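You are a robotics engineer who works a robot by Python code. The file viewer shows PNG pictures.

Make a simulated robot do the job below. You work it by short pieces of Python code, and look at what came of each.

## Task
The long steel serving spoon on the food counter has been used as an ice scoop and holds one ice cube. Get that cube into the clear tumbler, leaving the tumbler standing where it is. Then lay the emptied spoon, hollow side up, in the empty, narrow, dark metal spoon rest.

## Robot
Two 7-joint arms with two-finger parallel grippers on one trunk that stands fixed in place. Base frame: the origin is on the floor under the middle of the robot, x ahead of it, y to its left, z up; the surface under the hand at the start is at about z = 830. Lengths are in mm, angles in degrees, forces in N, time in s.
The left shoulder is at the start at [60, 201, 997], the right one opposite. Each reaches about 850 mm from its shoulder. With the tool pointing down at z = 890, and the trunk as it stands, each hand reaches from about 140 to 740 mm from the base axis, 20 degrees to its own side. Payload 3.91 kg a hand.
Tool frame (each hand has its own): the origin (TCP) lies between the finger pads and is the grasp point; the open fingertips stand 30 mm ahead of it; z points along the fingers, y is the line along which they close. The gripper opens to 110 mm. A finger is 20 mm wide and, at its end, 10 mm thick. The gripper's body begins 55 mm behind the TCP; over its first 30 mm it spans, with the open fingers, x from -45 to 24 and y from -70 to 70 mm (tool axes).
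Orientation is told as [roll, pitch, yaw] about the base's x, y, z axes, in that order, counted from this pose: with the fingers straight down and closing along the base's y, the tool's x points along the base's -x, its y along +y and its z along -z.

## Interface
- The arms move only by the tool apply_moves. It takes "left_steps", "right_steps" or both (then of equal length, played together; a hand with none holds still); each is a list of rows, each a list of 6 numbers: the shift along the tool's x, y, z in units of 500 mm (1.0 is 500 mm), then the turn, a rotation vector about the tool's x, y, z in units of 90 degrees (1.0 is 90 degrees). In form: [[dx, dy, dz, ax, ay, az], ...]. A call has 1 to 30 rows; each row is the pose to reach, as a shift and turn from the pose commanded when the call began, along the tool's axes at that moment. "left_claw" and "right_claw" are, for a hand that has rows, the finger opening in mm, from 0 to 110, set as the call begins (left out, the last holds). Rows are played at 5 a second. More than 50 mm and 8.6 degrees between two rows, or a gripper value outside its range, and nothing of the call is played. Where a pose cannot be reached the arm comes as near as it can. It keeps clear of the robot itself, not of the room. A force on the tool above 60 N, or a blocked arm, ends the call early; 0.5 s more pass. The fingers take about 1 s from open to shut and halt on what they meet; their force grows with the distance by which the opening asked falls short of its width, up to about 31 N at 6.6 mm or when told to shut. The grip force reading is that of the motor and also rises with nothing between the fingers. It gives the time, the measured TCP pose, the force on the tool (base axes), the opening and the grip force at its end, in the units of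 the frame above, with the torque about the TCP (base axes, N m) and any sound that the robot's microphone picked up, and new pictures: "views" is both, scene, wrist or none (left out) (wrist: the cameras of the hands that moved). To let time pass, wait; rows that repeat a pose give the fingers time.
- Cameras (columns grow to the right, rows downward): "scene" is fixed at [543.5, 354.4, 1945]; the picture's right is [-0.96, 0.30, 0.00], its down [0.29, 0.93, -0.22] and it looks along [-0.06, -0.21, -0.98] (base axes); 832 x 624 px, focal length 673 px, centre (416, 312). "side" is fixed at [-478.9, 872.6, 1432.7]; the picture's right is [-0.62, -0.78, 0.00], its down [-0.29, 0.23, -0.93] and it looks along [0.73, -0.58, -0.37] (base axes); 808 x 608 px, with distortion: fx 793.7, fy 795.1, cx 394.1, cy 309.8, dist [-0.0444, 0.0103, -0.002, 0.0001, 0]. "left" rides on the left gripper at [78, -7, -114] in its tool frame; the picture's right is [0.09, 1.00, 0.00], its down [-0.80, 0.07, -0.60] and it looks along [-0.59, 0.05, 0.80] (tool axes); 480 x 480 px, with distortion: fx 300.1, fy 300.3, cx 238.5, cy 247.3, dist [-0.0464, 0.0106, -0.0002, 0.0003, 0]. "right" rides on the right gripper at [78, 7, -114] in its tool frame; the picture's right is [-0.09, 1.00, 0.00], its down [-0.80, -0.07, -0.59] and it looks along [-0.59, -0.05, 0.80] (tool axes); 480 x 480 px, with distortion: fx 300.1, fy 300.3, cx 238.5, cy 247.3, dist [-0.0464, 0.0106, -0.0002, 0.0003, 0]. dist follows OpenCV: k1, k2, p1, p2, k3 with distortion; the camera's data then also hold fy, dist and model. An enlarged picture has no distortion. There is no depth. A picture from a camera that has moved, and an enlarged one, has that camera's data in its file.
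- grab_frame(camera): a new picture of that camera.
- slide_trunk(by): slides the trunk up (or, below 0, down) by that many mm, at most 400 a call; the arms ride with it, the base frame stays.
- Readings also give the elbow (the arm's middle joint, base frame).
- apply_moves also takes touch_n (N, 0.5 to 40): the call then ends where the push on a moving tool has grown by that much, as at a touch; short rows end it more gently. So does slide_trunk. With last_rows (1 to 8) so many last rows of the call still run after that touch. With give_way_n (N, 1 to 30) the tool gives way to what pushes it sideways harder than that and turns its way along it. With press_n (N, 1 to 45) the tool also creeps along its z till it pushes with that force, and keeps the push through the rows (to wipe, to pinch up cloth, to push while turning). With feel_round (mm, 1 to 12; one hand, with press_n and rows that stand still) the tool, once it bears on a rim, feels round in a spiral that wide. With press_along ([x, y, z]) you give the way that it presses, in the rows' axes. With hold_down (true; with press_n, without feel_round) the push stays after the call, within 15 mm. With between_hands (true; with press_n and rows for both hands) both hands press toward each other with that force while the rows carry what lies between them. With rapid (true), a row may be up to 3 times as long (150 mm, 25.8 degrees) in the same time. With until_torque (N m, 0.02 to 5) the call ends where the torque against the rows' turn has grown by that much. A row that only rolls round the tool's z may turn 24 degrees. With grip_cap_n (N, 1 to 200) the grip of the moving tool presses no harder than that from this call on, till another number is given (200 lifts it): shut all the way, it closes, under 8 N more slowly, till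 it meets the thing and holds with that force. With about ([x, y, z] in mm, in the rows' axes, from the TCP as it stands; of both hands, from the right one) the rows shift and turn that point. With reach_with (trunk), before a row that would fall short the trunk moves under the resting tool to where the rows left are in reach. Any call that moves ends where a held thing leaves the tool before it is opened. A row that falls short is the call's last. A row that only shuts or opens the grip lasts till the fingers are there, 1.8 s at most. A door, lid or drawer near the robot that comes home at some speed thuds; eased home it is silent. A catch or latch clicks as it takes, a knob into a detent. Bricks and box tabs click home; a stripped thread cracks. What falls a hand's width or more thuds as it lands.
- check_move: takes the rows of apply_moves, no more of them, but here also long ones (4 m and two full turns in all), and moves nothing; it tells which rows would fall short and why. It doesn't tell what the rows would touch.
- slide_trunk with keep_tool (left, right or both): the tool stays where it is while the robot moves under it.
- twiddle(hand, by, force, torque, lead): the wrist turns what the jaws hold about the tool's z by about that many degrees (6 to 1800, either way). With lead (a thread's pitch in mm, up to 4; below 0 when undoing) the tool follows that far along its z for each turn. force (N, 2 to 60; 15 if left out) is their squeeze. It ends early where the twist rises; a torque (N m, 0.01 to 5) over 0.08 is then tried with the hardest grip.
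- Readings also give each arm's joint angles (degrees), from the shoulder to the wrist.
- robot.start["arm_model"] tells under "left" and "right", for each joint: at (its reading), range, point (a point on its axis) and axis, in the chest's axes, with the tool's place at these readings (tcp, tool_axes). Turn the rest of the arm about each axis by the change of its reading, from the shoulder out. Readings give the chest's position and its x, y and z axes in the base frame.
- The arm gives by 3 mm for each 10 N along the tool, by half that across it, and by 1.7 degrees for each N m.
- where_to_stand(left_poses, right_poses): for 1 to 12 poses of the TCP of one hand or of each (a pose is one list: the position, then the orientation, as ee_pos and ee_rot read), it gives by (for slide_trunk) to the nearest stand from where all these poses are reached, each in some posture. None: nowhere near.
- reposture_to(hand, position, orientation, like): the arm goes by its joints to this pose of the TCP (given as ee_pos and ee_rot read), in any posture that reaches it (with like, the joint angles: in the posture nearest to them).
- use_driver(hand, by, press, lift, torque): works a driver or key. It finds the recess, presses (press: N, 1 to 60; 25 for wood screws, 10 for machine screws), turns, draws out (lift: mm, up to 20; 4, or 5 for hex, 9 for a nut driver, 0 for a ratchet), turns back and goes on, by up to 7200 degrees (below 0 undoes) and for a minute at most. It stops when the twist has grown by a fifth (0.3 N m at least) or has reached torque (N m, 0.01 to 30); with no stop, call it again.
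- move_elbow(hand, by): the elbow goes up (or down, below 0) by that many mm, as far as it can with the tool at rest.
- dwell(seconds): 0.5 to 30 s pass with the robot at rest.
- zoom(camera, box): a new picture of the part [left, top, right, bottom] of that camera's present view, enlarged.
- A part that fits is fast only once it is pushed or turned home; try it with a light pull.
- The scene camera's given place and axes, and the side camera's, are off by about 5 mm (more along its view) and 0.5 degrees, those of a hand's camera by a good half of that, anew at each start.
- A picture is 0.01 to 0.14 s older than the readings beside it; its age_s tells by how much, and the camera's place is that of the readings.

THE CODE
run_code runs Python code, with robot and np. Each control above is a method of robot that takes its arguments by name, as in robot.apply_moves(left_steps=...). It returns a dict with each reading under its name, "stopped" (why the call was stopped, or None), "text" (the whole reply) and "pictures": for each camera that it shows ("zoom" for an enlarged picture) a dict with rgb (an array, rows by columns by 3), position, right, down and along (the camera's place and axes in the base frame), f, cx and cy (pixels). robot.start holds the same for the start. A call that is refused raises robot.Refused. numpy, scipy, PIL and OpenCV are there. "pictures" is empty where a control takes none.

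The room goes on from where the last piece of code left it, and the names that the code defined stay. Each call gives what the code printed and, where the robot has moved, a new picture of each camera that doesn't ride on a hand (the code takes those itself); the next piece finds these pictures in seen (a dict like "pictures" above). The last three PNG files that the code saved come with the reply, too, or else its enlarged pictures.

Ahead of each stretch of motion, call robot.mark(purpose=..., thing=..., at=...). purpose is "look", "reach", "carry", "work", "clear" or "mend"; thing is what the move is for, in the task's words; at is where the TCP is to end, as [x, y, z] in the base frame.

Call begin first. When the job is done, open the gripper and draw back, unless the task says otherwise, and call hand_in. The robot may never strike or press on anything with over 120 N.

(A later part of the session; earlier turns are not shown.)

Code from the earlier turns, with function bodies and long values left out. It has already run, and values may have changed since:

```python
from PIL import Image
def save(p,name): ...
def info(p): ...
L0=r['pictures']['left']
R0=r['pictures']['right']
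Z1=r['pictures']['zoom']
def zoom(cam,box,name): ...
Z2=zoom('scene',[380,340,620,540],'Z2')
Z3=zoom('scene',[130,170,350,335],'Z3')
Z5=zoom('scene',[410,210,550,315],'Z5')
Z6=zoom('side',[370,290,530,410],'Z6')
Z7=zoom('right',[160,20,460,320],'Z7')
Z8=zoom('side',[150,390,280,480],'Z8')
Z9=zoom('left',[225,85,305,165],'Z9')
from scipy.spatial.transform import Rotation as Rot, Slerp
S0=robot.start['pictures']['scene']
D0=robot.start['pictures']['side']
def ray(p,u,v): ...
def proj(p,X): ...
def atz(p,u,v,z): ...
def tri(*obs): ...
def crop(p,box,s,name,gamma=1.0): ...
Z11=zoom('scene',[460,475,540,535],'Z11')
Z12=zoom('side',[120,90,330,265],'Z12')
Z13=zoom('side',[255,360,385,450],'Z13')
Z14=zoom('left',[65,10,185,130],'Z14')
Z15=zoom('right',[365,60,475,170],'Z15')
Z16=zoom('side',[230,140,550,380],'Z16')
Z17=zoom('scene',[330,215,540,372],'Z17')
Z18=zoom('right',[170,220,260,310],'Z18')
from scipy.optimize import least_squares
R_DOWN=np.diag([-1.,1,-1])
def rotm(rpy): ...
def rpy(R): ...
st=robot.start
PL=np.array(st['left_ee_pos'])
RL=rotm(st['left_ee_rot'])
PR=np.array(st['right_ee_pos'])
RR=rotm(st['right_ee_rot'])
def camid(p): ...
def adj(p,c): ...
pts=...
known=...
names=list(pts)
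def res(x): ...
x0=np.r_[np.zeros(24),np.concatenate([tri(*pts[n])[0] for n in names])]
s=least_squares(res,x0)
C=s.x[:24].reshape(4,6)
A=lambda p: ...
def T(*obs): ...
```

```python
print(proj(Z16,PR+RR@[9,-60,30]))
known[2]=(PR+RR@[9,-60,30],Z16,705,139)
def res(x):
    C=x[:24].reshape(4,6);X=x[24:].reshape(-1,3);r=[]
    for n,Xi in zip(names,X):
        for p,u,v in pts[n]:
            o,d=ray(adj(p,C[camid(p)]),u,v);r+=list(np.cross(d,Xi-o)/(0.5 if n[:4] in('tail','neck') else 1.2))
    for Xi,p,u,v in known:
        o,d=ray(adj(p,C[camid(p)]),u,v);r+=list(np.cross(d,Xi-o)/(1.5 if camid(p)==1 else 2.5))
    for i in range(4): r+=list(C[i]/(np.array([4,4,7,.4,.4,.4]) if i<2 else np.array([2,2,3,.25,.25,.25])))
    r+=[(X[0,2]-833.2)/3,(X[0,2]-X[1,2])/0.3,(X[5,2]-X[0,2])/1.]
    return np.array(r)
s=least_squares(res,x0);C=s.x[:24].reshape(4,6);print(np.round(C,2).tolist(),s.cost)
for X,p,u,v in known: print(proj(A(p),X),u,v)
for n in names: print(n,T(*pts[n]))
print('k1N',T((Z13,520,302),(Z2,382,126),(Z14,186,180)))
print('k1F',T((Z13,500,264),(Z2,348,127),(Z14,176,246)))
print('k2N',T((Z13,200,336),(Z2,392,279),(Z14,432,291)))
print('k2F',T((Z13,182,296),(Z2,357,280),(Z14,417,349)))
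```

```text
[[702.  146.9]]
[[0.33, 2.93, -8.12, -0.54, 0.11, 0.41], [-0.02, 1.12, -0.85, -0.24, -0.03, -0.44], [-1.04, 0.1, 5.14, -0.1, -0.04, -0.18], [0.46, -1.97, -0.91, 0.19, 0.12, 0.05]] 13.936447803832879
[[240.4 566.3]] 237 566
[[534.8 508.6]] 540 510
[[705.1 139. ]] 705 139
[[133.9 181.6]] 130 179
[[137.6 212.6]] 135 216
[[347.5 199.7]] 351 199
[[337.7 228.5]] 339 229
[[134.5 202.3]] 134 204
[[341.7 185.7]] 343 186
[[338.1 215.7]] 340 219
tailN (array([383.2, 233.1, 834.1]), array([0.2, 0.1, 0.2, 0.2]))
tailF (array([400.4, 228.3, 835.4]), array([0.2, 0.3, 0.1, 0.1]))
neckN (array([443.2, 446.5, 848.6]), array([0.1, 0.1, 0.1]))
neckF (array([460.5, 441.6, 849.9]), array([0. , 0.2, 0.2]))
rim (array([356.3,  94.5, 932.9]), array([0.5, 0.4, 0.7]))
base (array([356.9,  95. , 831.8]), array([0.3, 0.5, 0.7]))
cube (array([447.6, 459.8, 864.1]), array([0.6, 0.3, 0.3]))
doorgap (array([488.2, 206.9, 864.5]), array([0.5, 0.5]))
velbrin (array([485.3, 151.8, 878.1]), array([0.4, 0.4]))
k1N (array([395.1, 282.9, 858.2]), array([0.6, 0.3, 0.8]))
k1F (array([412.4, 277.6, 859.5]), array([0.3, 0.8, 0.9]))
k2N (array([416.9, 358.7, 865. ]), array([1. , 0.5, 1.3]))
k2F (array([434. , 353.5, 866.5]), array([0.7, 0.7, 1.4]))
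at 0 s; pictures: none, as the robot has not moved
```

```python
def res(x):
    C=x[:24].reshape(4,6);X=x[24:].reshape(-1,3);r=[]
    for n,Xi in zip(names,X):
        for p,u,v in pts[n]:
            o,d=ray(adj(p,C[camid(p)]),u,v);r+=list(np.cross(d,Xi-o)/(0.4 if n[:4] in('tail','neck') else 1.2))
    for Xi,p,u,v in known:
        o,d=ray(adj(p,C[camid(p)]),u,v);r+=list(np.cross(d,Xi-o)/(1.5 if camid(p)==1 else 2.5))
    for i in range(4): r+=list(C[i]/(np.array([4,4,7,.4,.4,.4]) if i<2 else np.array([2,2,3,.25,.25,.25])))
    r+=[(X[0,2]-833.2)/3]
    return np.array(r)
s=least_squares(res,x0);C=s.x[:24].reshape(4,6);print(np.round(C,2).tolist(),s.cost)
G={n:T(*pts[n])[0] for n in names}
G['k1N']=T((Z13,520,302),(Z2,382,126),(Z14,186,180))[0];G['k1F']=T((Z13,500,264),(Z2,348,127),(Z14,176,246))[0]
G['k2N']=T((Z13,200,336),(Z2,392,279),(Z14,432,291))[0];G['k2F']=T((Z13,182,296),(Z2,357,280),(Z14,417,349))[0]
for n in G: print(n,G[n])
# ellipsoid fit from silhouettes
sil=[(Z8,120+u/2.4,180+v/2.4) for u,v in [(41,420),(60,365),(120,300),(220,243),(350,197),(480,172),(540,166),(908,280),(890,335),(820,405),(700,463),(560,505),(400,530),(280,532),(150,512),(70,470)]]
sil+=[(Z9,u,v) for u,v in [(130,117),(190,106),(260,118),(330,157),(380,212),(401,270),(385,318),(340,349),(280,358),(210,346),(140,309),(92,260),(78,228)]]
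sil+=[(Z11,u,v) for u,v in [(443,450),(432,520),(400,585),(365,130)]]
rays=[ray(A(p),u,v) for p,u,v in sil]
def eres(x):
    c=x[:3];R=Rot.from_euler('ZYX',x[3:6],degrees=True).as_matrix();a=x[6:9];r=[]
    for o,d in rays:
        o2=(R.T@(o-c))/a;d2=(R.T@d)/a;d2/=np.linalg.norm(d2);q=o2-(o2@d2)*d2;n=np.linalg.norm(q)
        r.append((n-1)/np.linalg.norm(q/n/a))
    return r
e=least_squares(eres,[460,478,838,74,0,0,38,25,7]);print(e.x,np.abs(e.fun).max())
J=e.jac;print(np.sqrt(np.diag(np.linalg.inv(J.T@J)))*0.3)
# rounded cube fit
cs=[(Z8,120+u/2.4,180+v/2.4) for u,v in [(610,63),(690,62),(765,61),(790,75),(801,130),(810,200),(803,270),(795,325),(775,343),(690,346),(600,348),(577,332),(568,280),(560,210),(567,130),(577,80)]]
cs+=[(Z9,u,v) for u,v in [(162,120),(198,137),(228,154),(237,168),(220,207),(204,240),(190,250),(157,233),(128,217),(118,203),(135,165),(150,131)]]
cs+=[(Z11,u,v) for u,v in [(310,165),(360,166),(405,169),(272,180),(268,200),(330,316),(380,318)]]
cr=[ray(A(p),u,v) for p,u,v in cs]
def cres(x):
    c=x[:3];R=Rot.from_euler('ZYX',x[3:6],degrees=True).as_matrix();h=np.array([x[6],x[6],x[7]]);rr=x[8];r=[]
    for o,d in cr:
        t=(c-o)@d+np.linspace(-20,20,801);P=(o+t[:,None]*d-c)@R;q=np.abs(P)-(h-rr)
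        r.append((np.linalg.norm(np.maximum(q,0),axis=1)+np.minimum(q.max(1),0)-rr).min())
    return r
cf=least_squares(cres,[448,459,856,65,0,-5,9.5,9,2.5]);print(cf.x,np.abs(cf.fun).max())
print('cube normal',np.round(Rot.from_euler('ZYX',cf.x[3:6],degrees=True).as_matrix()[:,2],3).tolist(),'bowl normal',np.round(Rot.from_euler('ZYX',e.x[3:6],degrees=True).as_matrix()[:,2],3).tolist())
```

```text
[[0.39, 2.91, -7.94, -0.56, 0.11, 0.39], [-0.13, 1.39, -0.47, -0.23, -0.03, -0.36], [-0.99, 0.1, 5.19, -0.11, -0.02, -0.18], [0.39, -1.86, -1.28, 0.17, 0.16, 0.06]] 11.230021134134372
tailN [383.3 233.5 834.2]
tailF [400.5 228.6 835.5]
neckN [443.2 446.7 849. ]
neckF [460.5 441.8 850.3]
rim [356.4  94.7 932.7]
base [357.   95.3 831.7]
cube [447.6 460.  864.5]
doorgap [488.3 207.2 864.6]
velbrin [485.4 152.1 878.2]
k1N [395.2 283.2 858.3]
k1F [412.5 277.8 859.6]
k2N [417.  359.  865.2]
k2F [434.  353.8 866.7]
[463.5 476.7 838.1  71.8   0.2  22.4  41.1  27.6  16.3] 0.721405419766649
[0.2 0.1 0.2 0.6 0.5 4.1 0.1 0.7 0.3]
[449.3 460.6 854.7  71.1  -9.9  -5.7  10.   10.2   1.4] 0.6059981432846862
cube normal [-0.148, -0.13, 0.98] bowl normal [0.362, -0.116, 0.925]
at 0 s; pictures: none, as the robot has not moved
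```

```python
AZ=lambda p,u,v,z: atz(A(p),u,v,z)
print('block top near-left',T((Z3,486,130),(Z16,428,172)),T((Z3,472,86),(Z16,445,168)))
print('block bot',T((Z3,512,172),(Z16,428,229)))
print('mw top front gap',T((Z17,378,388),(Z16,281,72)))
print('mw top front corner',AZ(Z17,262,42,1190))
print('mw top',[AZ(S0,u,v,1190) for u,v in [(22,335),(368,231),(523,622),(77,622)]])
print('door handle top',T((Z17,525,458),(Z16,293,200)), 'bottom',T((Z17,492,545),(Z16,293,517),(Z7,385,235)))
print('knob',T((Z17,400,272),(Z16,387,240)))
print('mw bottom front',[AZ(L0,u,v,864) for u,v in [(70,129),(380,157)]])
print('rest',T((Z3,596,210),(Z6,243,100),(Z18,118,220)))
zr=845
print([AZ(Z3,*uv,zr) for uv in [(596,210),(608,228),(640,303),(556,206),(330,307),(115,402),(92,435),(104,466)]])
print([AZ(Z18,*uv,zr) for uv in [(110,243),(175,399),(140,205),(290,179),(338,210),(390,385)]])
print('dish rim',[AZ(S0,u,v,1010) for u,v in [(45,60),(60,118),(100,168),(160,200),(200,205),(290,180),(335,135),(355,85),(355,50)]])
print('trunk plate',[AZ(S0,u,v,850) for u,v in [(530,110),(545,200),(580,270),(622,312)]])
print('counter edge',[AZ(S0,u,v,830) for u,v in [(403,0),(500,280),(620,620)]])
print('wall',[AZ(S0,u,v,830) for u,v in [(60,130),(100,305)]])
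print('rim r',np.linalg.norm(AZ(Z5,271,260,932.7)-AZ(Z5,542,260,932.7))/2,np.linalg.norm(AZ(Z5,280,260,932.7)-AZ(Z5,533,260,932.7))/2)
for roll in (-4,0,8):
    e2=least_squares(lambda x:eres(np.r_[x[:5],roll,x[5:]]),[460,478,838,74,0,38,25,7]);print(roll,e2.x,np.abs(e2.fun).max(),e2.cost,e.cost)
Z19=zoom('side',[380,70,640,320],'Z19')
Z20=zoom('scene',[20,0,420,300],'Z20')
```

```text
block top near-left (array([ 650.8,  -35.2, 1059. ]), array([0.6, 0.6])) (array([ 651.6,  -52.8, 1059.3]), array([0., 0.]))
block bot (array([ 650.7,  -35.1, 1015.1]), array([1., 1.]))
mw top front gap (array([ 485.2,  209.5, 1191.1]), array([0.6, 0.6]))
mw top front corner [ 486.2   98.2 1190. ]
mw top [array([ 935.2,   94.5, 1190. ]), array([ 520.1,   94.8, 1190. ]), array([ 489.1,  558.5, 1190. ]), array([ 937.5,  416.1, 1190. ])]
door handle top (array([ 442.9,  232.2, 1126.5]), array([0.7, 0.7])) bottom (array([444.2, 233. , 927.7]), array([2.9, 2.1, 2.4]))
knob (array([ 457.5,  152.7, 1084.9]), array([1.1, 1.1]))
mw bottom front [array([485. , 217.7, 864. ]), array([484.3, 640. , 864. ])]
rest (array([638.7, -76.3, 847.3]), array([0.9, 0.2, 1. ]))
[array([638.7, -76.3, 845. ]), array([635.8, -66.3, 845. ]), array([631.4, -27.5, 845. ]), array([655.6, -83.7, 845. ]), array([765.9, -68.2, 845. ]), array([868.8, -54.2, 845. ]), array([882.2, -42.3, 845. ]), array([880.3, -26.8, 845. ])]
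[array([650.9, -82.7, 845. ]), array([730.3, -71.9, 845. ]), array([634.8, -69.1, 845. ]), array([628. , -15.4, 845. ]), array([643.1,  -0.2, 845. ]), array([730.1,  11.4, 845. ])]
dish rim [array([ 912.2, -386. , 1010. ]), array([ 909.5, -282.3, 1010. ]), array([ 868.5, -183.8, 1010. ]), array([ 794.4, -107. , 1010. ]), array([ 739.8,  -81.5, 1010. ]), array([ 602.3,  -79.2, 1010. ]), array([ 518. , -128.7, 1010. ]), array([ 465.4, -199.5, 1010. ]), array([ 448.3, -257.1, 1010. ])]
trunk plate [array([ 167.9, -152.6,  850. ]), array([200.3,  15.8, 850. ]), array([186.5, 152.2, 850. ]), array([145. , 241.7, 850. ])]
counter edge [array([ 313.6, -448.2,  830. ]), array([317.6, 123.5, 830. ]), array([318.3, 695.7, 830. ])]
wall [array([ 983.9, -381.6,  830. ]), array([983.1, -41.5, 830. ])]
rim r 35.96117586476049 33.57261067737793
-4 [462.7 476.9 838.8  73.8  -0.   41.1  25.1  10.6] 1.1290365745951627 2.8994964890928667 1.1861710490546673
0 [462.9 476.9 838.7  73.5  -0.   41.1  25.3  12.4] 1.02301972047984 2.337329186682671 1.1861710490546673
8 [463.1 476.8 838.5  72.9  -0.   41.1  25.8  14.5] 0.8420657048509591 1.6404583997569766 1.1861710490546673
Z19 {'position': [-478.9, 872.6, 1432.7], 'right': [-0.6223, -0.7828, 0.0], 'down': [-0.2872, 0.2283, -0.9303], 'along': [0.7282, -0.5789, -0.3669], 'f': 1925.4, 'cx': 120.8, 'cy': 583.9, 'age_s': 0.093, 'rgb': None} (609, 808, 3)
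Z20 {'position': [543.5, 354.4, 1945.0], 'right': [-0.9552, 0.2959, 0.0], 'down': [0.2889, 0.9327, -0.216], 'along': [-0.0639, -0.2063, -0.9764], 'f': 1399.6, 'cx': 823.7, 'cy': 649.0, 'age_s': 0.07, 'rgb': None} (624, 832, 3)
at 0 s; pictures: Z19.png, Z20.png
```

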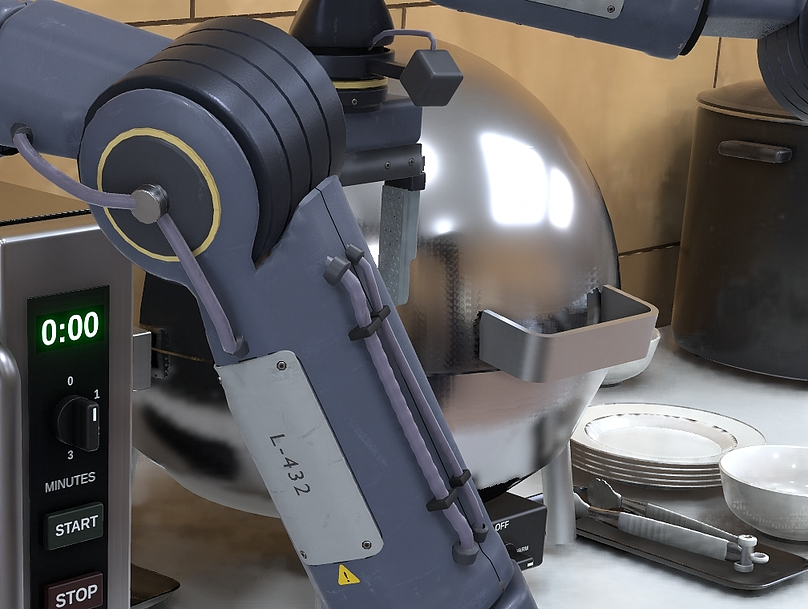

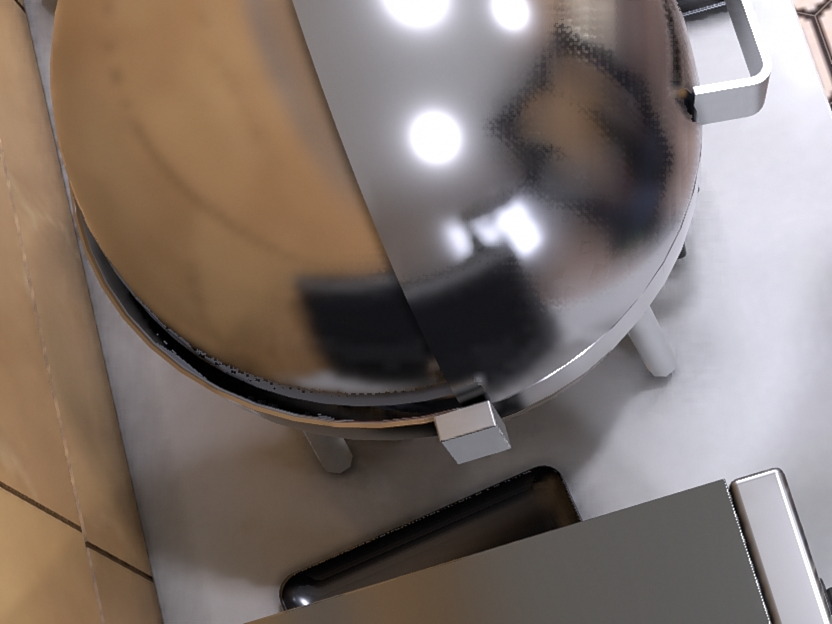

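```python
Z21=zoom('scene',[470,340,760,580],'Z21')
Z22=zoom('side',[130,0,430,200],'Z22')
Z23=zoom('scene',[400,0,660,225],'Z23')
```

```text
Z21 {'position': [543.5, 354.4, 1945.0], 'right': [-0.9552, 0.2959, 0.0], 'down': [0.2889, 0.9327, -0.216], 'along': [-0.0639, -0.2063, -0.9764], 'f': 1749.5, 'cx': -101.4, 'cy': -72.8, 'age_s': 0.07, 'rgb': None} (624, 832, 3)
Z22 {'position': [-478.9, 872.6, 1432.7], 'right': [-0.6223, -0.7828, 0.0], 'down': [-0.2872, 0.2283, -0.9303], 'along': [0.7282, -0.5789, -0.3669], 'f': 2118.8, 'cx': 711.7, 'cy': 855.9, 'age_s': 0.093, 'rgb': None} (609, 808, 3)
Z23 {'position': [543.5, 354.4, 1945.0], 'right': [-0.9552, 0.2959, 0.0], 'down': [0.2889, 0.9327, -0.216], 'along': [-0.0639, -0.2063, -0.9764], 'f': 1866.2, 'cx': 99.8, 'cy': 865.3, 'age_s': 0.07, 'rgb': None} (624, 832, 3)
at 0 s; pictures: Z21.png, Z22.png, Z23.png
```

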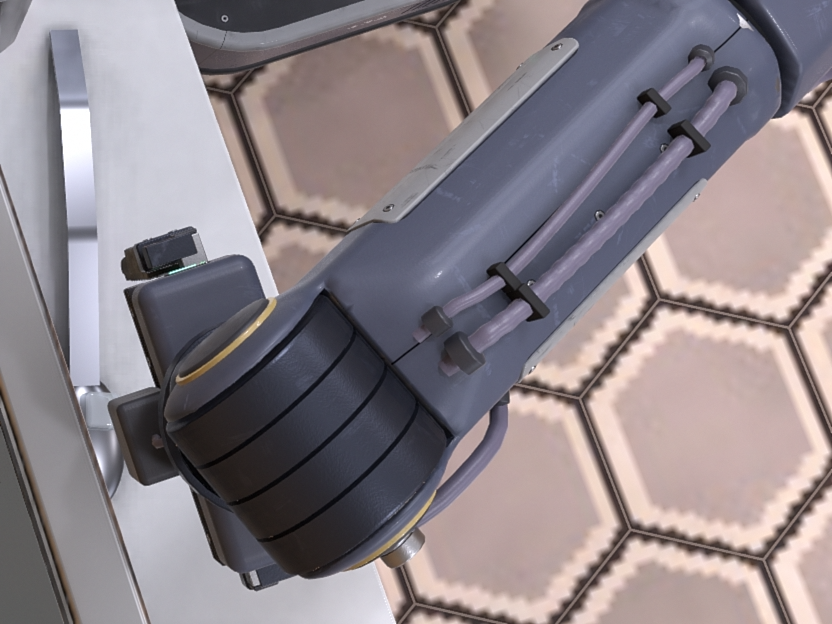

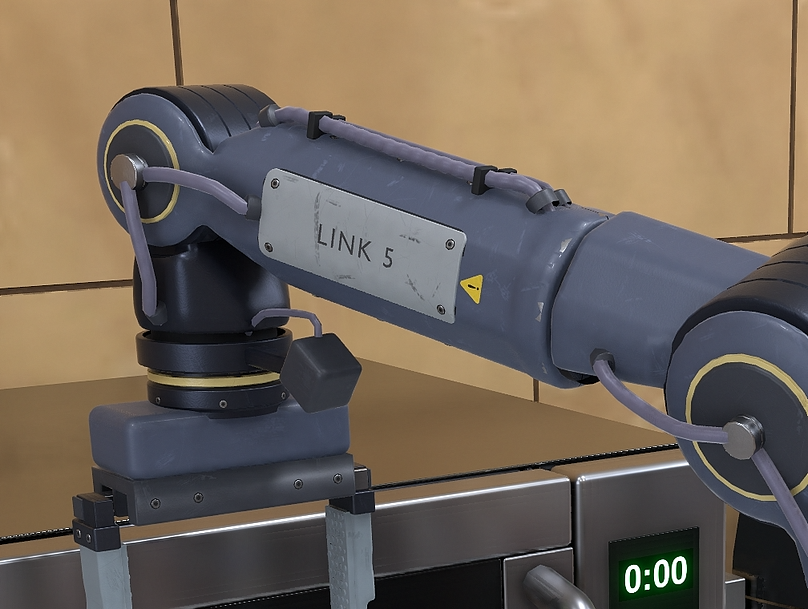

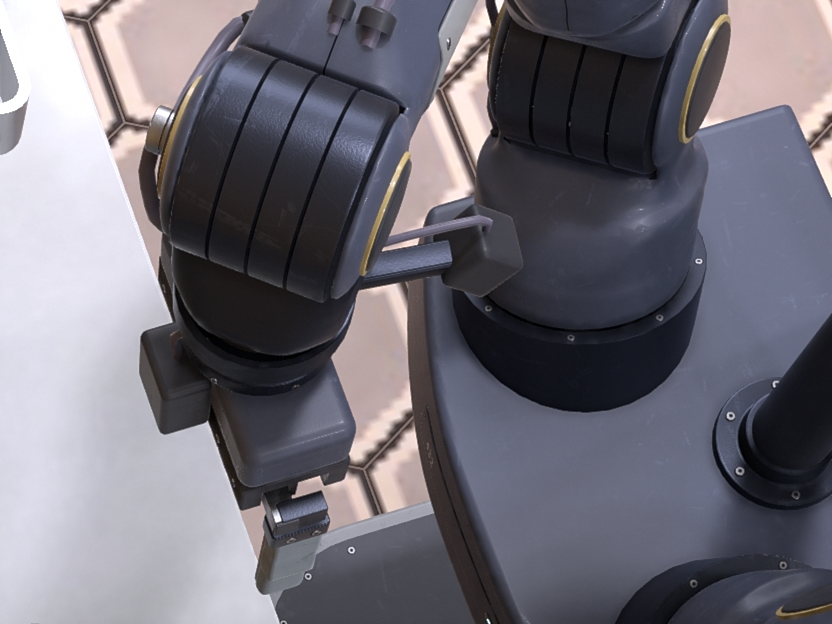

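```python
from PIL import ImageDraw
AM=st['arm_model']
chestP=np.array(st['chest position']);chestR=np.array(st['chest axes']).T
def fk(hand,q,cP=None):
    m=AM[hand];cP=chestP if cP is None else cP
    R=np.eye(3);t=np.zeros(3);P=[];Ax=[]
    for i in range(7):
        p=np.array(m['point'][i]);a=np.array(m['axis'][i]);a=a/np.linalg.norm(a)
        P.append(chestR@(R@p+t)+cP);Ax.append(chestR@R@a)
        Ri=Rot.from_rotvec(a*np.radians(q[i]-m['at'][i])).as_matrix()
        t=R@(p-Ri@p)+t;R=R@Ri
    return chestR@(R@np.array(m['tcp'])+t)+cP, chestR@R@np.array(m['tool_axes']).T, np.array(P), np.array(Ax)
def ik(hand,p,R,q0,cP=None,it=30):
    q=np.array(q0,float);rg=np.array(AM[hand]['range'])
    for _ in range(it):
        t,Rt,P,Ax=fk(hand,q,cP)
        e=np.r_[(p-t)/300,Rot.from_matrix(R@Rt.T).as_rotvec()]
        if np.linalg.norm(e)<1e-4:break
        J=np.vstack([np.cross(Ax,t-P).T/300,Ax.T])
        dq=J.T@np.linalg.solve(J@J.T+1e-4*np.eye(6),e);dq*=min(1,0.2/np.abs(dq).max())
        q=np.clip(q+np.degrees(dq),rg[:,0],rg[:,1])
    return q,np.linalg.norm(e)*300
def boxpts(lo,hi,step=6):
    g=[np.linspace(l,h,max(2,int((h-l)/step)+1)) for l,h in zip(lo,hi)]
    X=np.stack(np.meshgrid(*g,indexing='ij'),-1).reshape(-1,3)
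    return X[np.any(np.isclose(X,lo)|np.isclose(X,hi),1)]
def cylpts(r,z0,z1,step=6):
    a=np.linspace(0,2*np.pi,int(2*np.pi*r/step),endpoint=False)
    return np.array([[r*np.cos(x),r*np.sin(x),z] for x in a for z in np.linspace(z0,z1,max(2,int(abs(z1-z0)/step)))])
def toolparts(w=40):
    h=w/2
    return {'fing':np.vstack([boxpts([-10,h,0],[10,h+10,30]),boxpts([-10,-h-10,0],[10,-h,30]),boxpts([-10,h,-55],[10,h+15,0]),boxpts([-10,-h-15,-55],[10,-h,0])]),
     'body':boxpts([-24,-58,-105],[24,58,-55]),'motor':boxpts([-45,-18,-105],[-24,18,-70]),
     'wrist':cylpts(37,-180,-105),'cam':boxpts([62,-25,-140],[105,25,-98])}
def armparts(hand,q,cP=None):
    t,Rt,P,Ax=fk(hand,q,cP);W=P[5];E=P[3];f=(E-W)/np.linalg.norm(E-W);a=Ax[5];n=np.cross(a,f)
    M=np.stack([f,n,a],1)
    d={'j6':np.vstack([cylpts(35,-40,40),cylpts(8,-50,50)])@M.T+W,'fore':np.vstack([boxpts([0,-24,-37],[290,24,37],10),boxpts([0,-34,-25],[290,34,25],10)])@M.T+W}
    a=Ax[3];M=np.stack([f,np.cross(a,f),a],1);d['elbow']=cylpts(48,-50,50,10)@M.T+E
    return d
def overlay(p,sets,name,adjust=True,r=0.8):
    im=Image.fromarray(p['rgb']);dr=ImageDraw.Draw(im)
    for X,col in sets:
        for u,v in proj(A(p) if adjust else p,X): dr.ellipse([u-r,v-r,u+r,v+r],fill=col)
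    im.save(name+'.png')
# dish
up=[(Z19,u,v) for u,v in [(470,58),(530,98),(580,160),(612,225),(619,270)]]+[(Z20,u,v) for u,v in [(52,60),(58,140),(700,150),(690,215),(682,20)]]
def sres(x):
    return [np.linalg.norm(np.cross(d,x[:3]-o))-x[3] for o,d in [ray(A(p),u,v) for p,u,v in up]]+[(x[2]-1037)/3,(x[1]+x[3]+62)/5]
sp=least_squares(sres,[668,-285,1037,225]);print(sp.x,sp.fun)
lo=[(Z19,u,v) for u,v in [(137,437),(180,482),(230,512),(285,530),(490,485),(550,447),(590,398)]]
def lres(x):
    c=np.array([sp.x[0],sp.x[1],1035]);a=np.array([x[0],x[0],x[1]]);r=[]
    for o,d in [ray(A(p),u,v) for p,u,v in lo]:
        o2=(o-c)/a;d2=d/a;d2/=np.linalg.norm(d2);q=o2-(o2@d2)*d2;n=np.linalg.norm(q);r.append((n-1)/np.linalg.norm(q/n/a))
    return r
lw=least_squares(lres,[220,160]);print(lw.x,lw.fun)
print('flange',[np.linalg.norm((AZ(Z20,u,v,1037)-sp.x[:3])[:2]).round() for u,v in [(100,280),(180,370),(300,420),(400,425),(560,375),(650,300)]])
print('legs',AZ(Z20,660,362,830),AZ(Z20,336,458,830))
tp=np.vstack(list(toolparts(110).values()))
sets=[(tp@RL.T+PL,'red'),(tp@RR.T+PR,'red')]+[(np.vstack(list(armparts(h,st[h+'_joint angles']).values())),'lime') for h in('left','right')]
overlay(Z22,sets,'o1');overlay(Z23,sets,'o2');overlay(Z21,sets,'o3')
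```

```text
[ 661.7 -287.3 1045.3  218.5] [ 2.   0.4 -1.6  1.   0.  -1.6  0.7 -0.3  0.2 -1.   2.8 -1.4]
[211.1 186.5] [  8.1   6.6   4.    1.4 -13.8  -5.9  -0.4]
flange [np.float64(237.0), np.float64(236.0), np.float64(232.0), np.float64(230.0), np.float64(229.0), np.float64(230.0)]
legs [ 530.1 -148.4  830. ] [ 814.7 -148.   830. ]
at 0 s; pictures: o1.png, o2.png, o3.png
```

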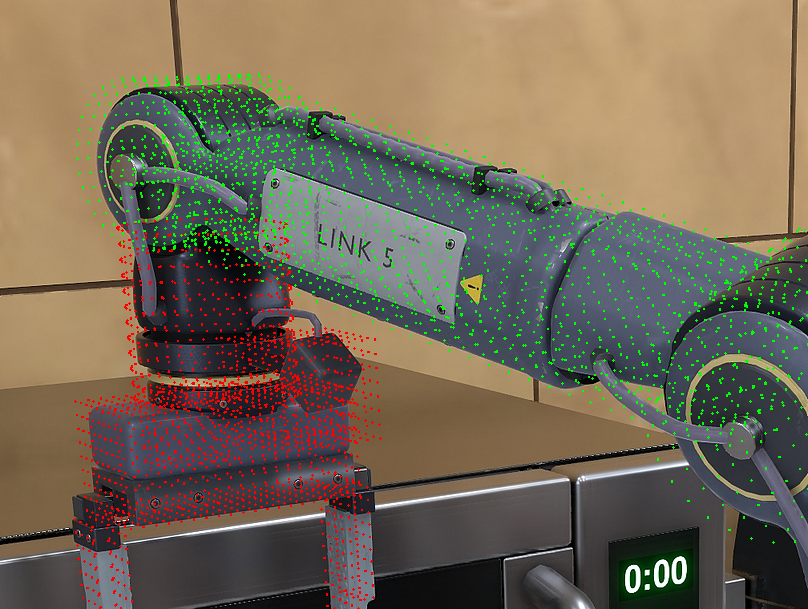

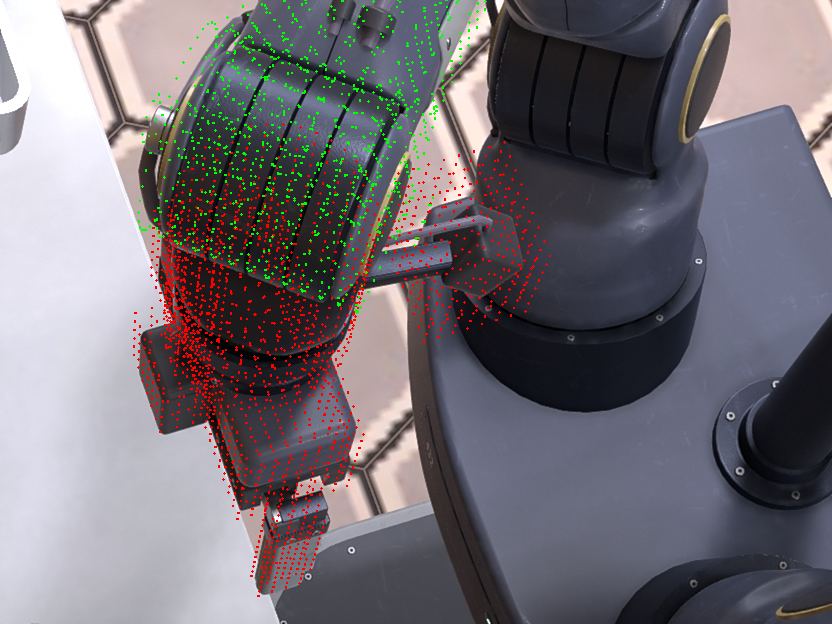

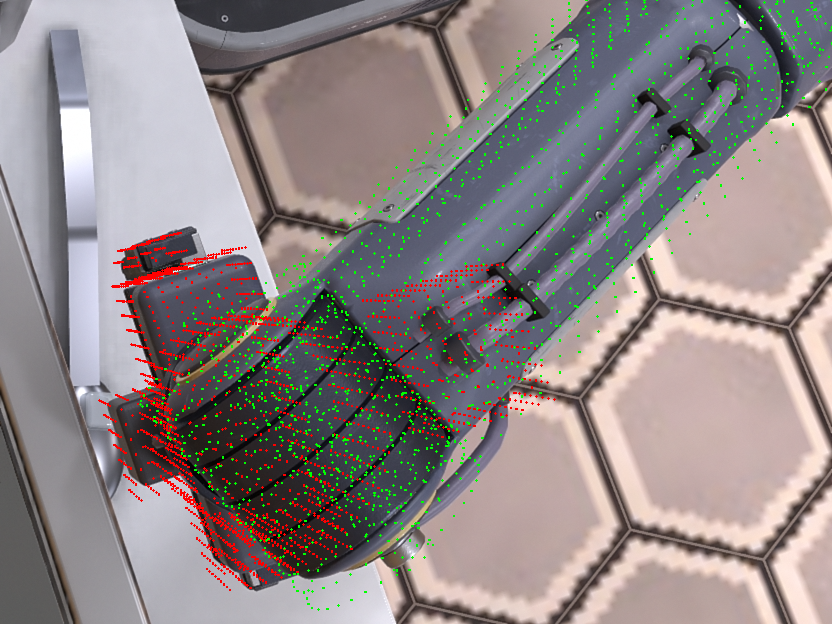

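```python
def sdbox(X,lo,hi):
    lo=np.array(lo);hi=np.array(hi);q=np.abs(X-(lo+hi)/2)-(hi-lo)/2
    return np.linalg.norm(np.maximum(q,0),axis=1)+np.minimum(q.max(1),0)
def sdcap(X,a,b,r):
    a=np.array(a,float);b=np.array(b,float);t=np.clip((X-a)@(b-a)/((b-a)@(b-a)),0,1);return np.linalg.norm(X-a-t[:,None]*(b-a),axis=1)-r
def sdcyl(X,c,r,z0,z1):
    q=np.stack([np.linalg.norm(X[:,:2]-c,axis=1)-r,np.abs(X[:,2]-(z0+z1)/2)-(z1-z0)/2],1)
    return np.linalg.norm(np.maximum(q,0),axis=1)+np.minimum(q.max(1),0)
TUM=np.array([356.5,95,934.])
OBS={'mw':lambda X:sdbox(X,[485,94.5,830],[940,645,1192]),
'doorh':lambda X:np.minimum.reduce([sdcap(X,[443,232.5,925],[443,232.5,1127],13),sdcap(X,[443,232.5,1133],[490,232.5,1133],13),sdcap(X,[443,232.5,922],[490,232.5,922],13)]),
'knob':lambda X:sdbox(X,[456,130,1040],[490,175,1095]),
'dish':lambda X:np.minimum.reduce([np.linalg.norm(X-[666,-287,1041],axis=1)-224,sdcyl(X,[667,-287],233,1026,1044),sdcyl(X,[530,-148],16,830,1000),sdbox(X,[380,-365,1050],[450,-210,1110])]),
'block':lambda X:sdbox(X,[650,-60,1014],[688,-34,1060]),
'tum':lambda X:sdcyl(X,TUM[:2],36.5,830,934),
'counter':lambda X:sdbox(X,[316,-900,0],[985,900,830])}
def clear(parts,skip=()):
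    out=[]
    for k,X in parts.items():
        for o,f in OBS.items():
            if o in skip or (k,o) in skip: continue
            out.append((round(float(f(X).min()),1),k,o))
    return sorted(out)
def Rs(yaw,pitch,roll): return Rot.from_euler('ZYX',[yaw,pitch,roll],degrees=True).as_matrix()
SP0=np.array([391.9,231.05,831.6]);SR0=Rs(74.3,0,-4.1)
hz=lambda s:np.interp(s,[0,51,130,221.5],[1.6,25.6,32.6,16.3])
def grasp(s,lean,dz=20,rroll=0):
    Rg=Rs(0,0,rroll)@Rs(0,-lean,0)@R_DOWN
    return np.array([s,0,hz(s)])-Rg[:,2]*dz,Rg
TP=toolparts(34)
def allparts(hand,p,R,q0,TPx=None,cP=None):
    q,e=ik(hand,p,R,q0,cP);d={k:v@R.T+p for k,v in (TPx or TP).items()};d.update(armparts(hand,q,cP));return d,q,e
qR=st['right_joint angles'];qL=st['left_joint angles']
RC=np.array([755,-26.8,830]);RY=7.9;RRest=Rs(RY,0,0)
def placepose(bx,by,dyaw,roll):
    R=Rs(RY+dyaw,0,roll);b=RC+RRest@[bx,by,10];return b-R@[256,0,7],R
for s_,lean in [(65,0),(80,0),(80,8),(95,0),(95,10),(95,20),(110,15),(110,25),(120,30)]:
    g,Rg=grasp(s_,lean,20,-2)
    d,q,e=allparts('right',SP0+SR0@g,SR0@Rg,qR);print(s_,lean,'pick',clear(d)[:3],q,fk('right',q)[2][3])
    for bx,dy,roll in [(65,-4,-6),(65,-5,-12),(45,-4,-8)]:
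        P,R=placepose(bx,3,dy,roll);d,q,e=allparts('right',P+R@g,R@Rg,qR);print('     place',bx,dy,roll,clear(d,['counter'])[:3],P+R@g,round(e))
```

```text
65 0 pick [(12.8, 'body', 'doorh'), (15.6, 'fing', 'counter'), (23.0, 'body', 'mw')] [-50.6  78.8  17.7  44.  -35.1  77.2  -4.9] [ 270.4   17.8 1148. ]
     place 65 -4 -6 [(0.9, 'wrist', 'block'), (2.9, 'j6', 'block'), (4.5, 'body', 'dish')] [628.1 -23.  879.5] 0
     place 65 -5 -12 [(7.9, 'j6', 'mw'), (18.9, 'wrist', 'block'), (19.3, 'body', 'block')] [627.8 -15.6 878.8] 0
     place 45 -4 -8 [(8.6, 'body', 'dish'), (17.2, 'j6', 'block'), (17.6, 'wrist', 'block')] [608.2 -24.4 879.3] 0
80 0 pick [(16.9, 'fing', 'counter'), (19.0, 'body', 'mw'), (25.6, 'cam', 'doorh')] [-52.   82.3  17.8  36.7 -34.8  80.4  -6.7] [ 266.1   32.1 1131.5]
     place 65 -4 -6 [(-3.2, 'wrist', 'block'), (-1.2, 'j6', 'block'), (4.4, 'body', 'dish')] [643.  -21.9 880.9] 0
     place 65 -5 -12 [(7.3, 'j6', 'mw'), (15.1, 'wrist', 'block'), (18.0, 'body', 'block')] [642.7 -14.6 880.1] 0
     place 45 -4 -8 [(7.7, 'wrist', 'block'), (8.0, 'body', 'dish'), (10.0, 'j6', 'block')] [623.1 -23.2 880.7] 0
80 8 pick [(11.3, 'body', 'doorh'), (15.6, 'fing', 'counter'), (21.4, 'j6', 'doorh')] [-48.9  75.5  18.5  50.8 -35.8  66.6  -3.2] [ 275.2    2.5 1162.1]
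     place 65 -4 -6 [(4.2, 'body', 'dish'), (4.8, 'wrist', 'block'), (8.3, 'j6', 'block')] [640.3 -22.1 880.7] 0
     place 65 -5 -12 [(8.6, 'j6', 'mw'), (15.9, 'body', 'block'), (21.3, 'wrist', 'block')] [640.  -14.8 879.9] 0
     place 45 -4 -8 [(8.7, 'body', 'dish'), (21.6, 'wrist', 'block'), (24.9, 'wrist', 'dish')] [620.4 -23.4 880.5] 0
95 0 pick [(15.1, 'body', 'mw'), (18.2, 'fing', 'counter'), (25.6, 'cam', 'doorh')] [-53.7  86.6  17.7  27.5 -34.4  84.3  -9. ] [ 259.6   48.4 1110.3]
     place 65 -4 -6 [(-4.3, 'wrist', 'block'), (-1.9, 'j6', 'block'), (4.2, 'body', 'dish')] [658.  -20.7 882.2] 0
     place 65 -5 -12 [(7.0, 'j6', 'mw'), (15.0, 'wrist', 'block'), (16.7, 'body', 'block')] [657.7 -13.5 881.4] 0
     place 45 -4 -8 [(2.0, 'wrist', 'block'), (4.8, 'j6', 'block'), (7.9, 'body', 'dish')] [638.1 -22.  882. ] 0
95 10 pick [(16.6, 'fing', 'counter'), (19.0, 'body', 'mw'), (21.9, 'body', 'doorh')] [-49.4  77.   18.9  47.9 -35.8  65.9  -3.8] [ 274.5    8.5 1155.2]
     place 65 -4 -6 [(0.8, 'wrist', 'block'), (4.1, 'j6', 'block'), (4.2, 'body', 'dish')] [654.5 -21.  881.9] 0
     place 65 -5 -12 [(8.3, 'j6', 'mw'), (14.5, 'body', 'block'), (17.4, 'wrist', 'block')] [654.2 -13.8 881.1] 0
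     place 45 -4 -8 [(8.0, 'body', 'dish'), (14.3, 'wrist', 'block'), (17.9, 'body', 'block')] [634.6 -22.3 881.7] 0
95 20 pick [(2.3, 'body', 'doorh'), (10.0, 'j6', 'doorh'), (15.4, 'fing', 'counter')] [-45.9  70.9  19.1  62.  -38.   49.3  -0.1] [ 282.2  -22.6 1180.7]
     place 65 -4 -6 [(4.4, 'body', 'dish'), (15.9, 'wrist', 'block'), (20.0, 'wrist', 'dish')] [651.2 -21.4 881. ] 0
     place 65 -5 -12 [(12.7, 'j6', 'mw'), (19.4, 'body', 'block'), (22.2, 'body', 'dish')] [650.9 -14.2 880.2] 0
     place 45 -4 -8 [(9.8, 'body', 'dish'), (25.8, 'motor', 'block'), (28.2, 'wrist', 'dish')] [631.3 -22.7 880.8] 0
110 15 pick [(17.0, 'body', 'mw'), (17.3, 'fing', 'counter'), (21.7, 'j6', 'doorh')] [-48.7  76.5  19.4  49.7 -36.3  60.   -3.3] [ 276.9    4.5 1157.2]
     place 65 -4 -6 [(0.9, 'wrist', 'block'), (4.2, 'body', 'dish'), (5.7, 'j6', 'block')] [667.8 -20.  882.8] 0
     place 65 -5 -12 [(9.1, 'j6', 'mw'), (13.5, 'body', 'block'), (16.4, 'wrist', 'block')] [667.5 -12.9 882.1] 0
     place 45 -4 -8 [(7.8, 'body', 'dish'), (12.6, 'wrist', 'block'), (15.7, 'body', 'block')] [647.9 -21.3 882.6] 0
110 25 pick [(7.6, 'body', 'doorh'), (9.4, 'j6', 'doorh'), (16.3, 'fing', 'counter')] [-45.3  71.   19.4  63.2 -39.   43.4   0.6] [ 284.7  -24.6 1179.6]
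     place 65 -4 -6 [(4.3, 'body', 'dish'), (14.2, 'wrist', 'block'), (18.1, 'j6', 'dish')] [664.5 -20.4 881.6] 0
     place 65 -5 -12 [(14.8, 'j6', 'mw'), (18.2, 'body', 'block'), (22.0, 'body', 'dish')] [664.2 -13.4 880.9] 0
     place 45 -4 -8 [(9.2, 'body', 'dish'), (23.9, 'motor', 'block'), (28.3, 'wrist', 'dish')] [644.6 -21.7 881.4] 0
120 30 pick [(8.7, 'j6', 'doorh'), (8.8, 'body', 'doorh'), (16.8, 'fing', 'counter')] [-44.5  70.5  19.4  65.7 -40.5  36.6   1.9] [ 287.5  -29.3 1180.7]
     place 65 -4 -6 [(4.4, 'body', 'dish'), (16.7, 'j6', 'dish'), (16.9, 'wrist', 'block')] [673.  -19.8 881.7] 0
     place 65 -5 -12 [(18.0, 'j6', 'mw'), (20.5, 'body', 'block'), (22.0, 'body', 'dish')] [672.7 -13.  881. ] 0
     place 45 -4 -8 [(9.3, 'body', 'dish'), (24.8, 'motor', 'block'), (27.9, 'j6', 'dish')] [653.1 -21.1 881.5] 0
at 0 s; pictures: none, as the robot has not moved
```

```python
from scipy.interpolate import CubicSpline, PchipInterpolator
cmd=[PR.copy(),RR.copy()]
last=dict(st)
def rows(poses,c=None):
    p0,R0_=c or cmd
    return [np.r_[R0_.T@(p-p0)/500,Rot.from_matrix(R0_.T@R).as_rotvec(degrees=True)/90].tolist() for p,R in poses]
def meas(): return np.array(last['right_ee_pos']),rotm(last['right_ee_rot'])
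def go(poses,**kw):
    global last
    r=robot.apply_moves(right_steps=rows(poses),**kw);last=r
    if r['stopped']: cmd[0],cmd[1]=meas()
    else: cmd[0],cmd[1]=poses[-1][0].copy(),poses[-1][1].copy()
    print('\n'.join(l for l in r['text'].split('\n') if not l.startswith('left')));print('cmd',cmd[0],rpy(cmd[1]))
    return r
def ease(n,kind='cos'):
    t=np.arange(1,n+1)/n
    return (1-np.cos(np.pi*t))/2 if kind=='cos' else 10*t**3-15*t**4+6*t**5
def spline(W,n,kind='cos',wang=3.):
    W=np.array(W,float);d=np.linalg.norm(np.diff(W,axis=0)*[1,1,1,wang,wang,wang],axis=1);u=np.r_[0,np.cumsum(d)]/d.sum()
    return PchipInterpolator(u,W)(ease(n,kind))
def steps(poses):
    ps=[tuple(cmd)]+list(poses)
    return max(np.linalg.norm(a[0]-b[0]) for a,b in zip(ps,ps[1:])),max(np.degrees(Rot.from_matrix(a[1].T@b[1]).magnitude()) for a,b in zip(ps,ps[1:]))
def checkpath(poses,TPx=None,skip=(),every=1):
    q=last['right_joint angles'];cP=np.array(last['chest position'])
    for i,(p,R) in enumerate(poses):
        d,q,e=allparts('right',p,R,q,TPx,cP)
        if i%every==0 or i==len(poses)-1: print(i,p,q.round(0),round(e),clear(d,skip)[:3])
    print('steps',steps(poses))
g,Rg=grasp(108,17,19,-1.5)
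GP,GR=SP0+SR0@g,SR0@Rg
PRE=GP+SR0@[0,2,35]
print(GP,rpy(GR),PRE)
W=[np.r_[cmd[0],rpy(cmd[1])],np.r_[352,215,1040,rpy(GR)*0.72],np.r_[385,303,965,rpy(GR)*0.97],np.r_[PRE,rpy(GR)]]
path=[(w[:3],rotm(w[3:])) for w in spline(W,20)]
checkpath(path,toolparts(50))
print(robot.check_move(right_steps=rows(path))['text'])
```

```text
[415.8 330.7 880.3] [ -5.9 -16.9  76. ] [411.5 332.  915. ]
0 [ 374.2   34.2 1169. ] [-43.  28.   8.  67. -16. 101.  49.] 0 [(91.2, 'motor', 'mw'), (93.2, 'body', 'mw'), (103.3, 'fing', 'mw')]
1 [ 372.2   39.8 1165.5] [-44.  28.   8.  67. -17. 100.  48.] 0 [(89.0, 'motor', 'mw'), (96.1, 'body', 'mw'), (101.5, 'fing', 'knob')]
2 [ 369.1   49.1 1159.7] [-45.  29.   9.  68. -18.  99.  46.] 0 [(86.9, 'motor', 'mw'), (98.1, 'fing', 'knob'), (99.8, 'body', 'mw')]
3 [ 365.5   61.8 1151.5] [-45.  30.  10.  69. -19.  97.  44.] 0 [(86.9, 'motor', 'mw'), (95.3, 'fing', 'knob'), (102.7, 'body', 'mw')]
4 [ 361.7   77.5 1141.1] [-46.  31.  11.  71. -20.  94.  41.] 0 [(85.5, 'motor', 'mw'), (94.5, 'fing', 'knob'), (102.9, 'body', 'mw')]
5 [ 358.3   96.  1128.4] [-47.  32.  12.  72. -21.  91.  38.] 0 [(85.2, 'motor', 'mw'), (93.7, 'fing', 'knob'), (98.2, 'body', 'mw')]
6 [ 355.5  116.8 1113.9] [-48.  34.  13.  73. -23.  88.  35.] 0 [(82.0, 'fing', 'knob'), (89.4, 'motor', 'mw'), (89.7, 'body', 'mw')]
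7 [ 353.6  139.3 1097.5] [-49.  37.  15.  73. -24.  84.  31.] 0 [(71.7, 'fing', 'knob'), (86.2, 'motor', 'doorh'), (86.7, 'body', 'mw')]
8 [ 352.5  163.1 1079.9] [-49.  39.  16.  74. -26.  80.  27.] 0 [(68.6, 'fing', 'knob'), (71.0, 'motor', 'doorh'), (72.9, 'body', 'knob')]
9 [ 352.1  187.6 1061.3] [-50.  42.  17.  73. -28.  76.  23.] 0 [(54.8, 'motor', 'doorh'), (61.9, 'body', 'knob'), (66.4, 'fing', 'doorh')]
10 [ 352.   212.1 1042.3] [-50.  46.  18.  73. -29.  72.  19.] 0 [(46.4, 'body', 'doorh'), (46.8, 'fing', 'doorh'), (50.6, 'motor', 'doorh')]
11 [ 354.9  236.8 1023.5] [-50.  50.  19.  71. -31.  69.  15.] 0 [(26.6, 'body', 'doorh'), (34.8, 'fing', 'doorh'), (54.5, 'motor', 'doorh')]
12 [ 363.2  261.1 1005.1] [-50.  54.  20.  68. -32.  66.  10.] 0 [(18.7, 'body', 'doorh'), (31.8, 'fing', 'doorh'), (50.1, 'wrist', 'doorh')]
13 [373.4 282.6 986.9] [-49.  58.  21.  65. -33.  64.   5.] 0 [(16.8, 'body', 'doorh'), (31.6, 'fing', 'doorh'), (42.6, 'wrist', 'doorh')]
14 [383.  299.6 969.1] [-49.  62.  21.  61. -34.  63.   2.] 0 [(12.4, 'body', 'doorh'), (34.3, 'fing', 'doorh'), (39.0, 'wrist', 'doorh')]
15 [391.4 312.1 952.1] [-49.  66.  21.  58. -35.  62.   0.] 0 [(12.1, 'body', 'doorh'), (29.6, 'j6', 'doorh'), (37.9, 'wrist', 'doorh')]
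16 [399.6 321.2 936.8] [-49.  69.  21.  55. -35.  61.  -1.] 0 [(13.5, 'body', 'doorh'), (23.0, 'j6', 'doorh'), (33.6, 'body', 'mw')]
17 [406.  327.3 925. ] [-49.  71.  21.  53. -35.  61.  -2.] 0 [(17.3, 'body', 'doorh'), (20.2, 'j6', 'doorh'), (27.1, 'body', 'mw')]
18 [410.1 330.8 917.5] [-49.  72.  21.  52. -36.  61.  -3.] 0 [(19.2, 'j6', 'doorh'), (20.5, 'body', 'doorh'), (23.1, 'body', 'mw')]
19 [411.5 332.  915. ] [-49.  73.  21.  51. -36.  61.  -3.] 0 [(19.0, 'j6', 'doorh'), (21.7, 'body', 'doorh'), (21.7, 'body', 'mw')]
steps (np.float64(31.59716725511955), np.float64(6.819214743954421))
every row is in reach
at 0 s; pictures: scene, side
```

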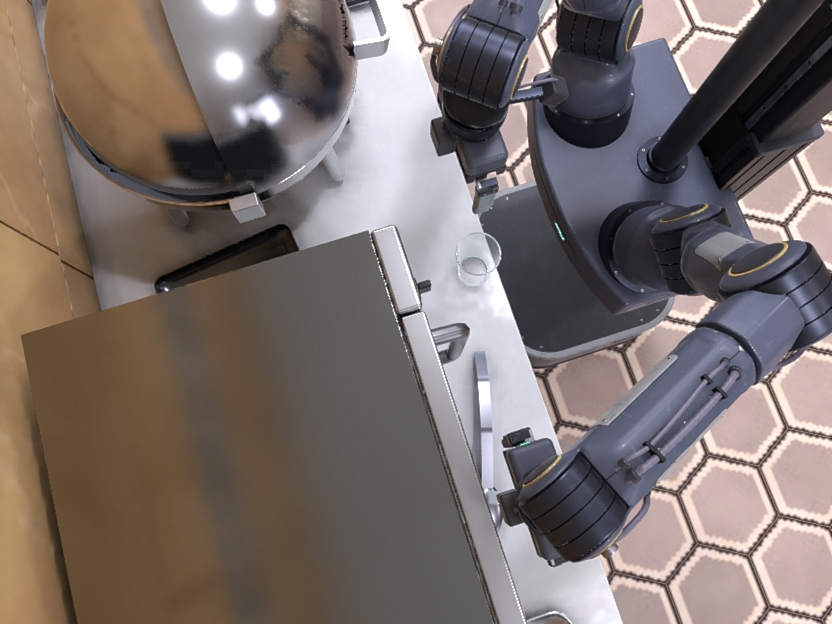

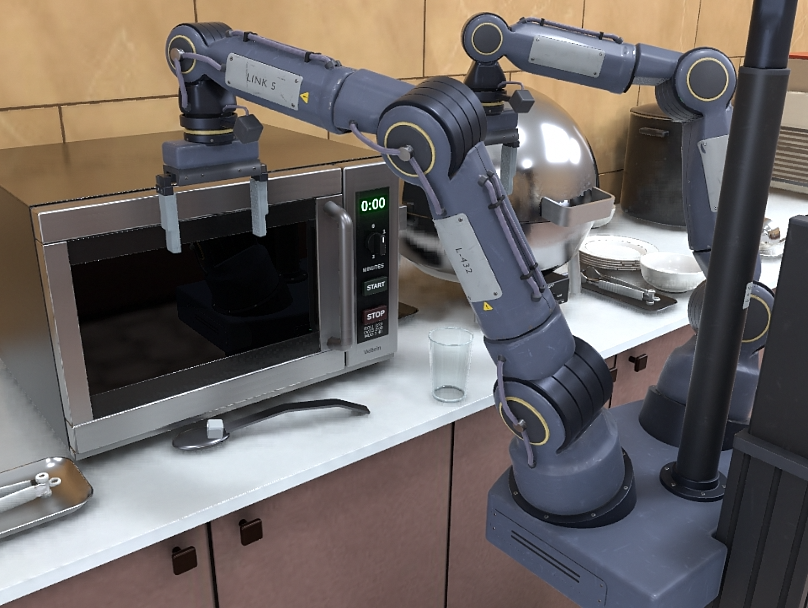

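```python
PRE=GP+np.array([-15,2,42])
W=[np.r_[cmd[0],rpy(cmd[1])],np.r_[338,215,1045,rpy(GR)*0.72],np.r_[366,310,968,rpy(GR)*0.97],np.r_[PRE,rpy(GR)]]
path=[(w[:3],rotm(w[3:])) for w in spline(W,20)]
checkpath(path,toolparts(44),every=2)
robot.mark(purpose='reach',thing='long steel serving spoon',at=GP.tolist())
r=go(path,right_claw=44,views='wrist')
R1=r['pictures']['right'];save(R1,'R1.png')
L1=robot.grab_frame(camera='left')['pictures']['left'];save(L1,'L1.png')
```

```text
0 [ 373.9   34.2 1169.1] [-43.  28.   8.  67. -16. 101.  49.] 0 [(91.5, 'motor', 'mw'), (93.6, 'body', 'mw'), (104.2, 'fing', 'mw')]
2 [ 366.3   48.8 1160.2] [-45.  29.   9.  69. -18.  99.  47.] 0 [(89.6, 'motor', 'mw'), (101.9, 'fing', 'knob'), (102.7, 'body', 'mw')]
4 [ 355.1   77.  1142.4] [-47.  30.  11.  72. -20.  94.  42.] 0 [(92.2, 'motor', 'mw'), (101.3, 'fing', 'knob'), (109.5, 'body', 'mw')]
6 [ 345.   116.3 1116.2] [-49.  33.  14.  74. -22.  88.  35.] 0 [(91.5, 'fing', 'knob'), (99.8, 'body', 'mw'), (100.1, 'motor', 'mw')]
8 [ 339.4  163.3 1083.1] [-50.  38.  16.  75. -26.  80.  28.] 0 [(81.5, 'motor', 'doorh'), (83.5, 'fing', 'knob'), (85.2, 'body', 'knob')]
10 [ 338.   213.4 1046.2] [-51.  45.  18.  74. -29.  72.  21.] 0 [(55.7, 'body', 'doorh'), (60.1, 'fing', 'doorh'), (64.7, 'motor', 'doorh')]
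12 [ 346.5  266.1 1009. ] [-51.  53.  20.  69. -32.  66.  12.] 0 [(35.9, 'body', 'doorh'), (52.0, 'fing', 'doorh'), (67.1, 'wrist', 'doorh')]
14 [363.4 306.  973.3] [-51.  62.  21.  62. -34.  63.   5.] 0 [(32.7, 'body', 'doorh'), (56.4, 'fing', 'doorh'), (59.4, 'wrist', 'doorh')]
16 [383.6 324.6 942.6] [-50.  67.  21.  57. -35.  61.   1.] 0 [(25.8, 'body', 'doorh'), (39.3, 'j6', 'doorh'), (49.6, 'body', 'mw')]
18 [398.8 331.9 924.6] [-49.  71.  21.  53. -36.  61.  -2.] 0 [(23.6, 'body', 'doorh'), (28.8, 'j6', 'doorh'), (34.4, 'body', 'mw')]
19 [400.8 332.7 922.3] [-49.  71.  21.  53. -36.  61.  -2.] 0 [(23.8, 'body', 'doorh'), (27.7, 'j6', 'doorh'), (32.4, 'body', 'mw')]
steps (np.float64(32.91984583094595), np.float64(6.831546449531285))
time: 5.2
right_ee_pos: [402.4, 332.2, 922.5]
right_ee_rot: [-5.8, -16.8, 76.1]
right_ft_force: [0.6, -1.0, 0.3]
right_moment: [-0.01, 0.0, 0.01]
right_width: 44.1
right_gripper_force: 0.1
right_joint angles: [-49.7, 70.8, 19.9, 53.1, -34.5, 60.8, -2.5]
right_elbow: [268.3, -10.9, 1183.3]
right joints allow a turn about the tool's z of: [200.0, -180.0]
trunk travel left (down, up): [-441.0, 149.0]
chest position: [1.6, 0.5, 996.4]
chest axes: [[1.0, 0.0, -0.0018], [0.0, 1.0, -0.0018], [0.0018, 0.0018, 1.0]]
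cmd [400.8 332.7 922.3] [ -5.9 -16.9  76. ]
at 5 s; pictures: scene, side, R1.png, L1.png
```

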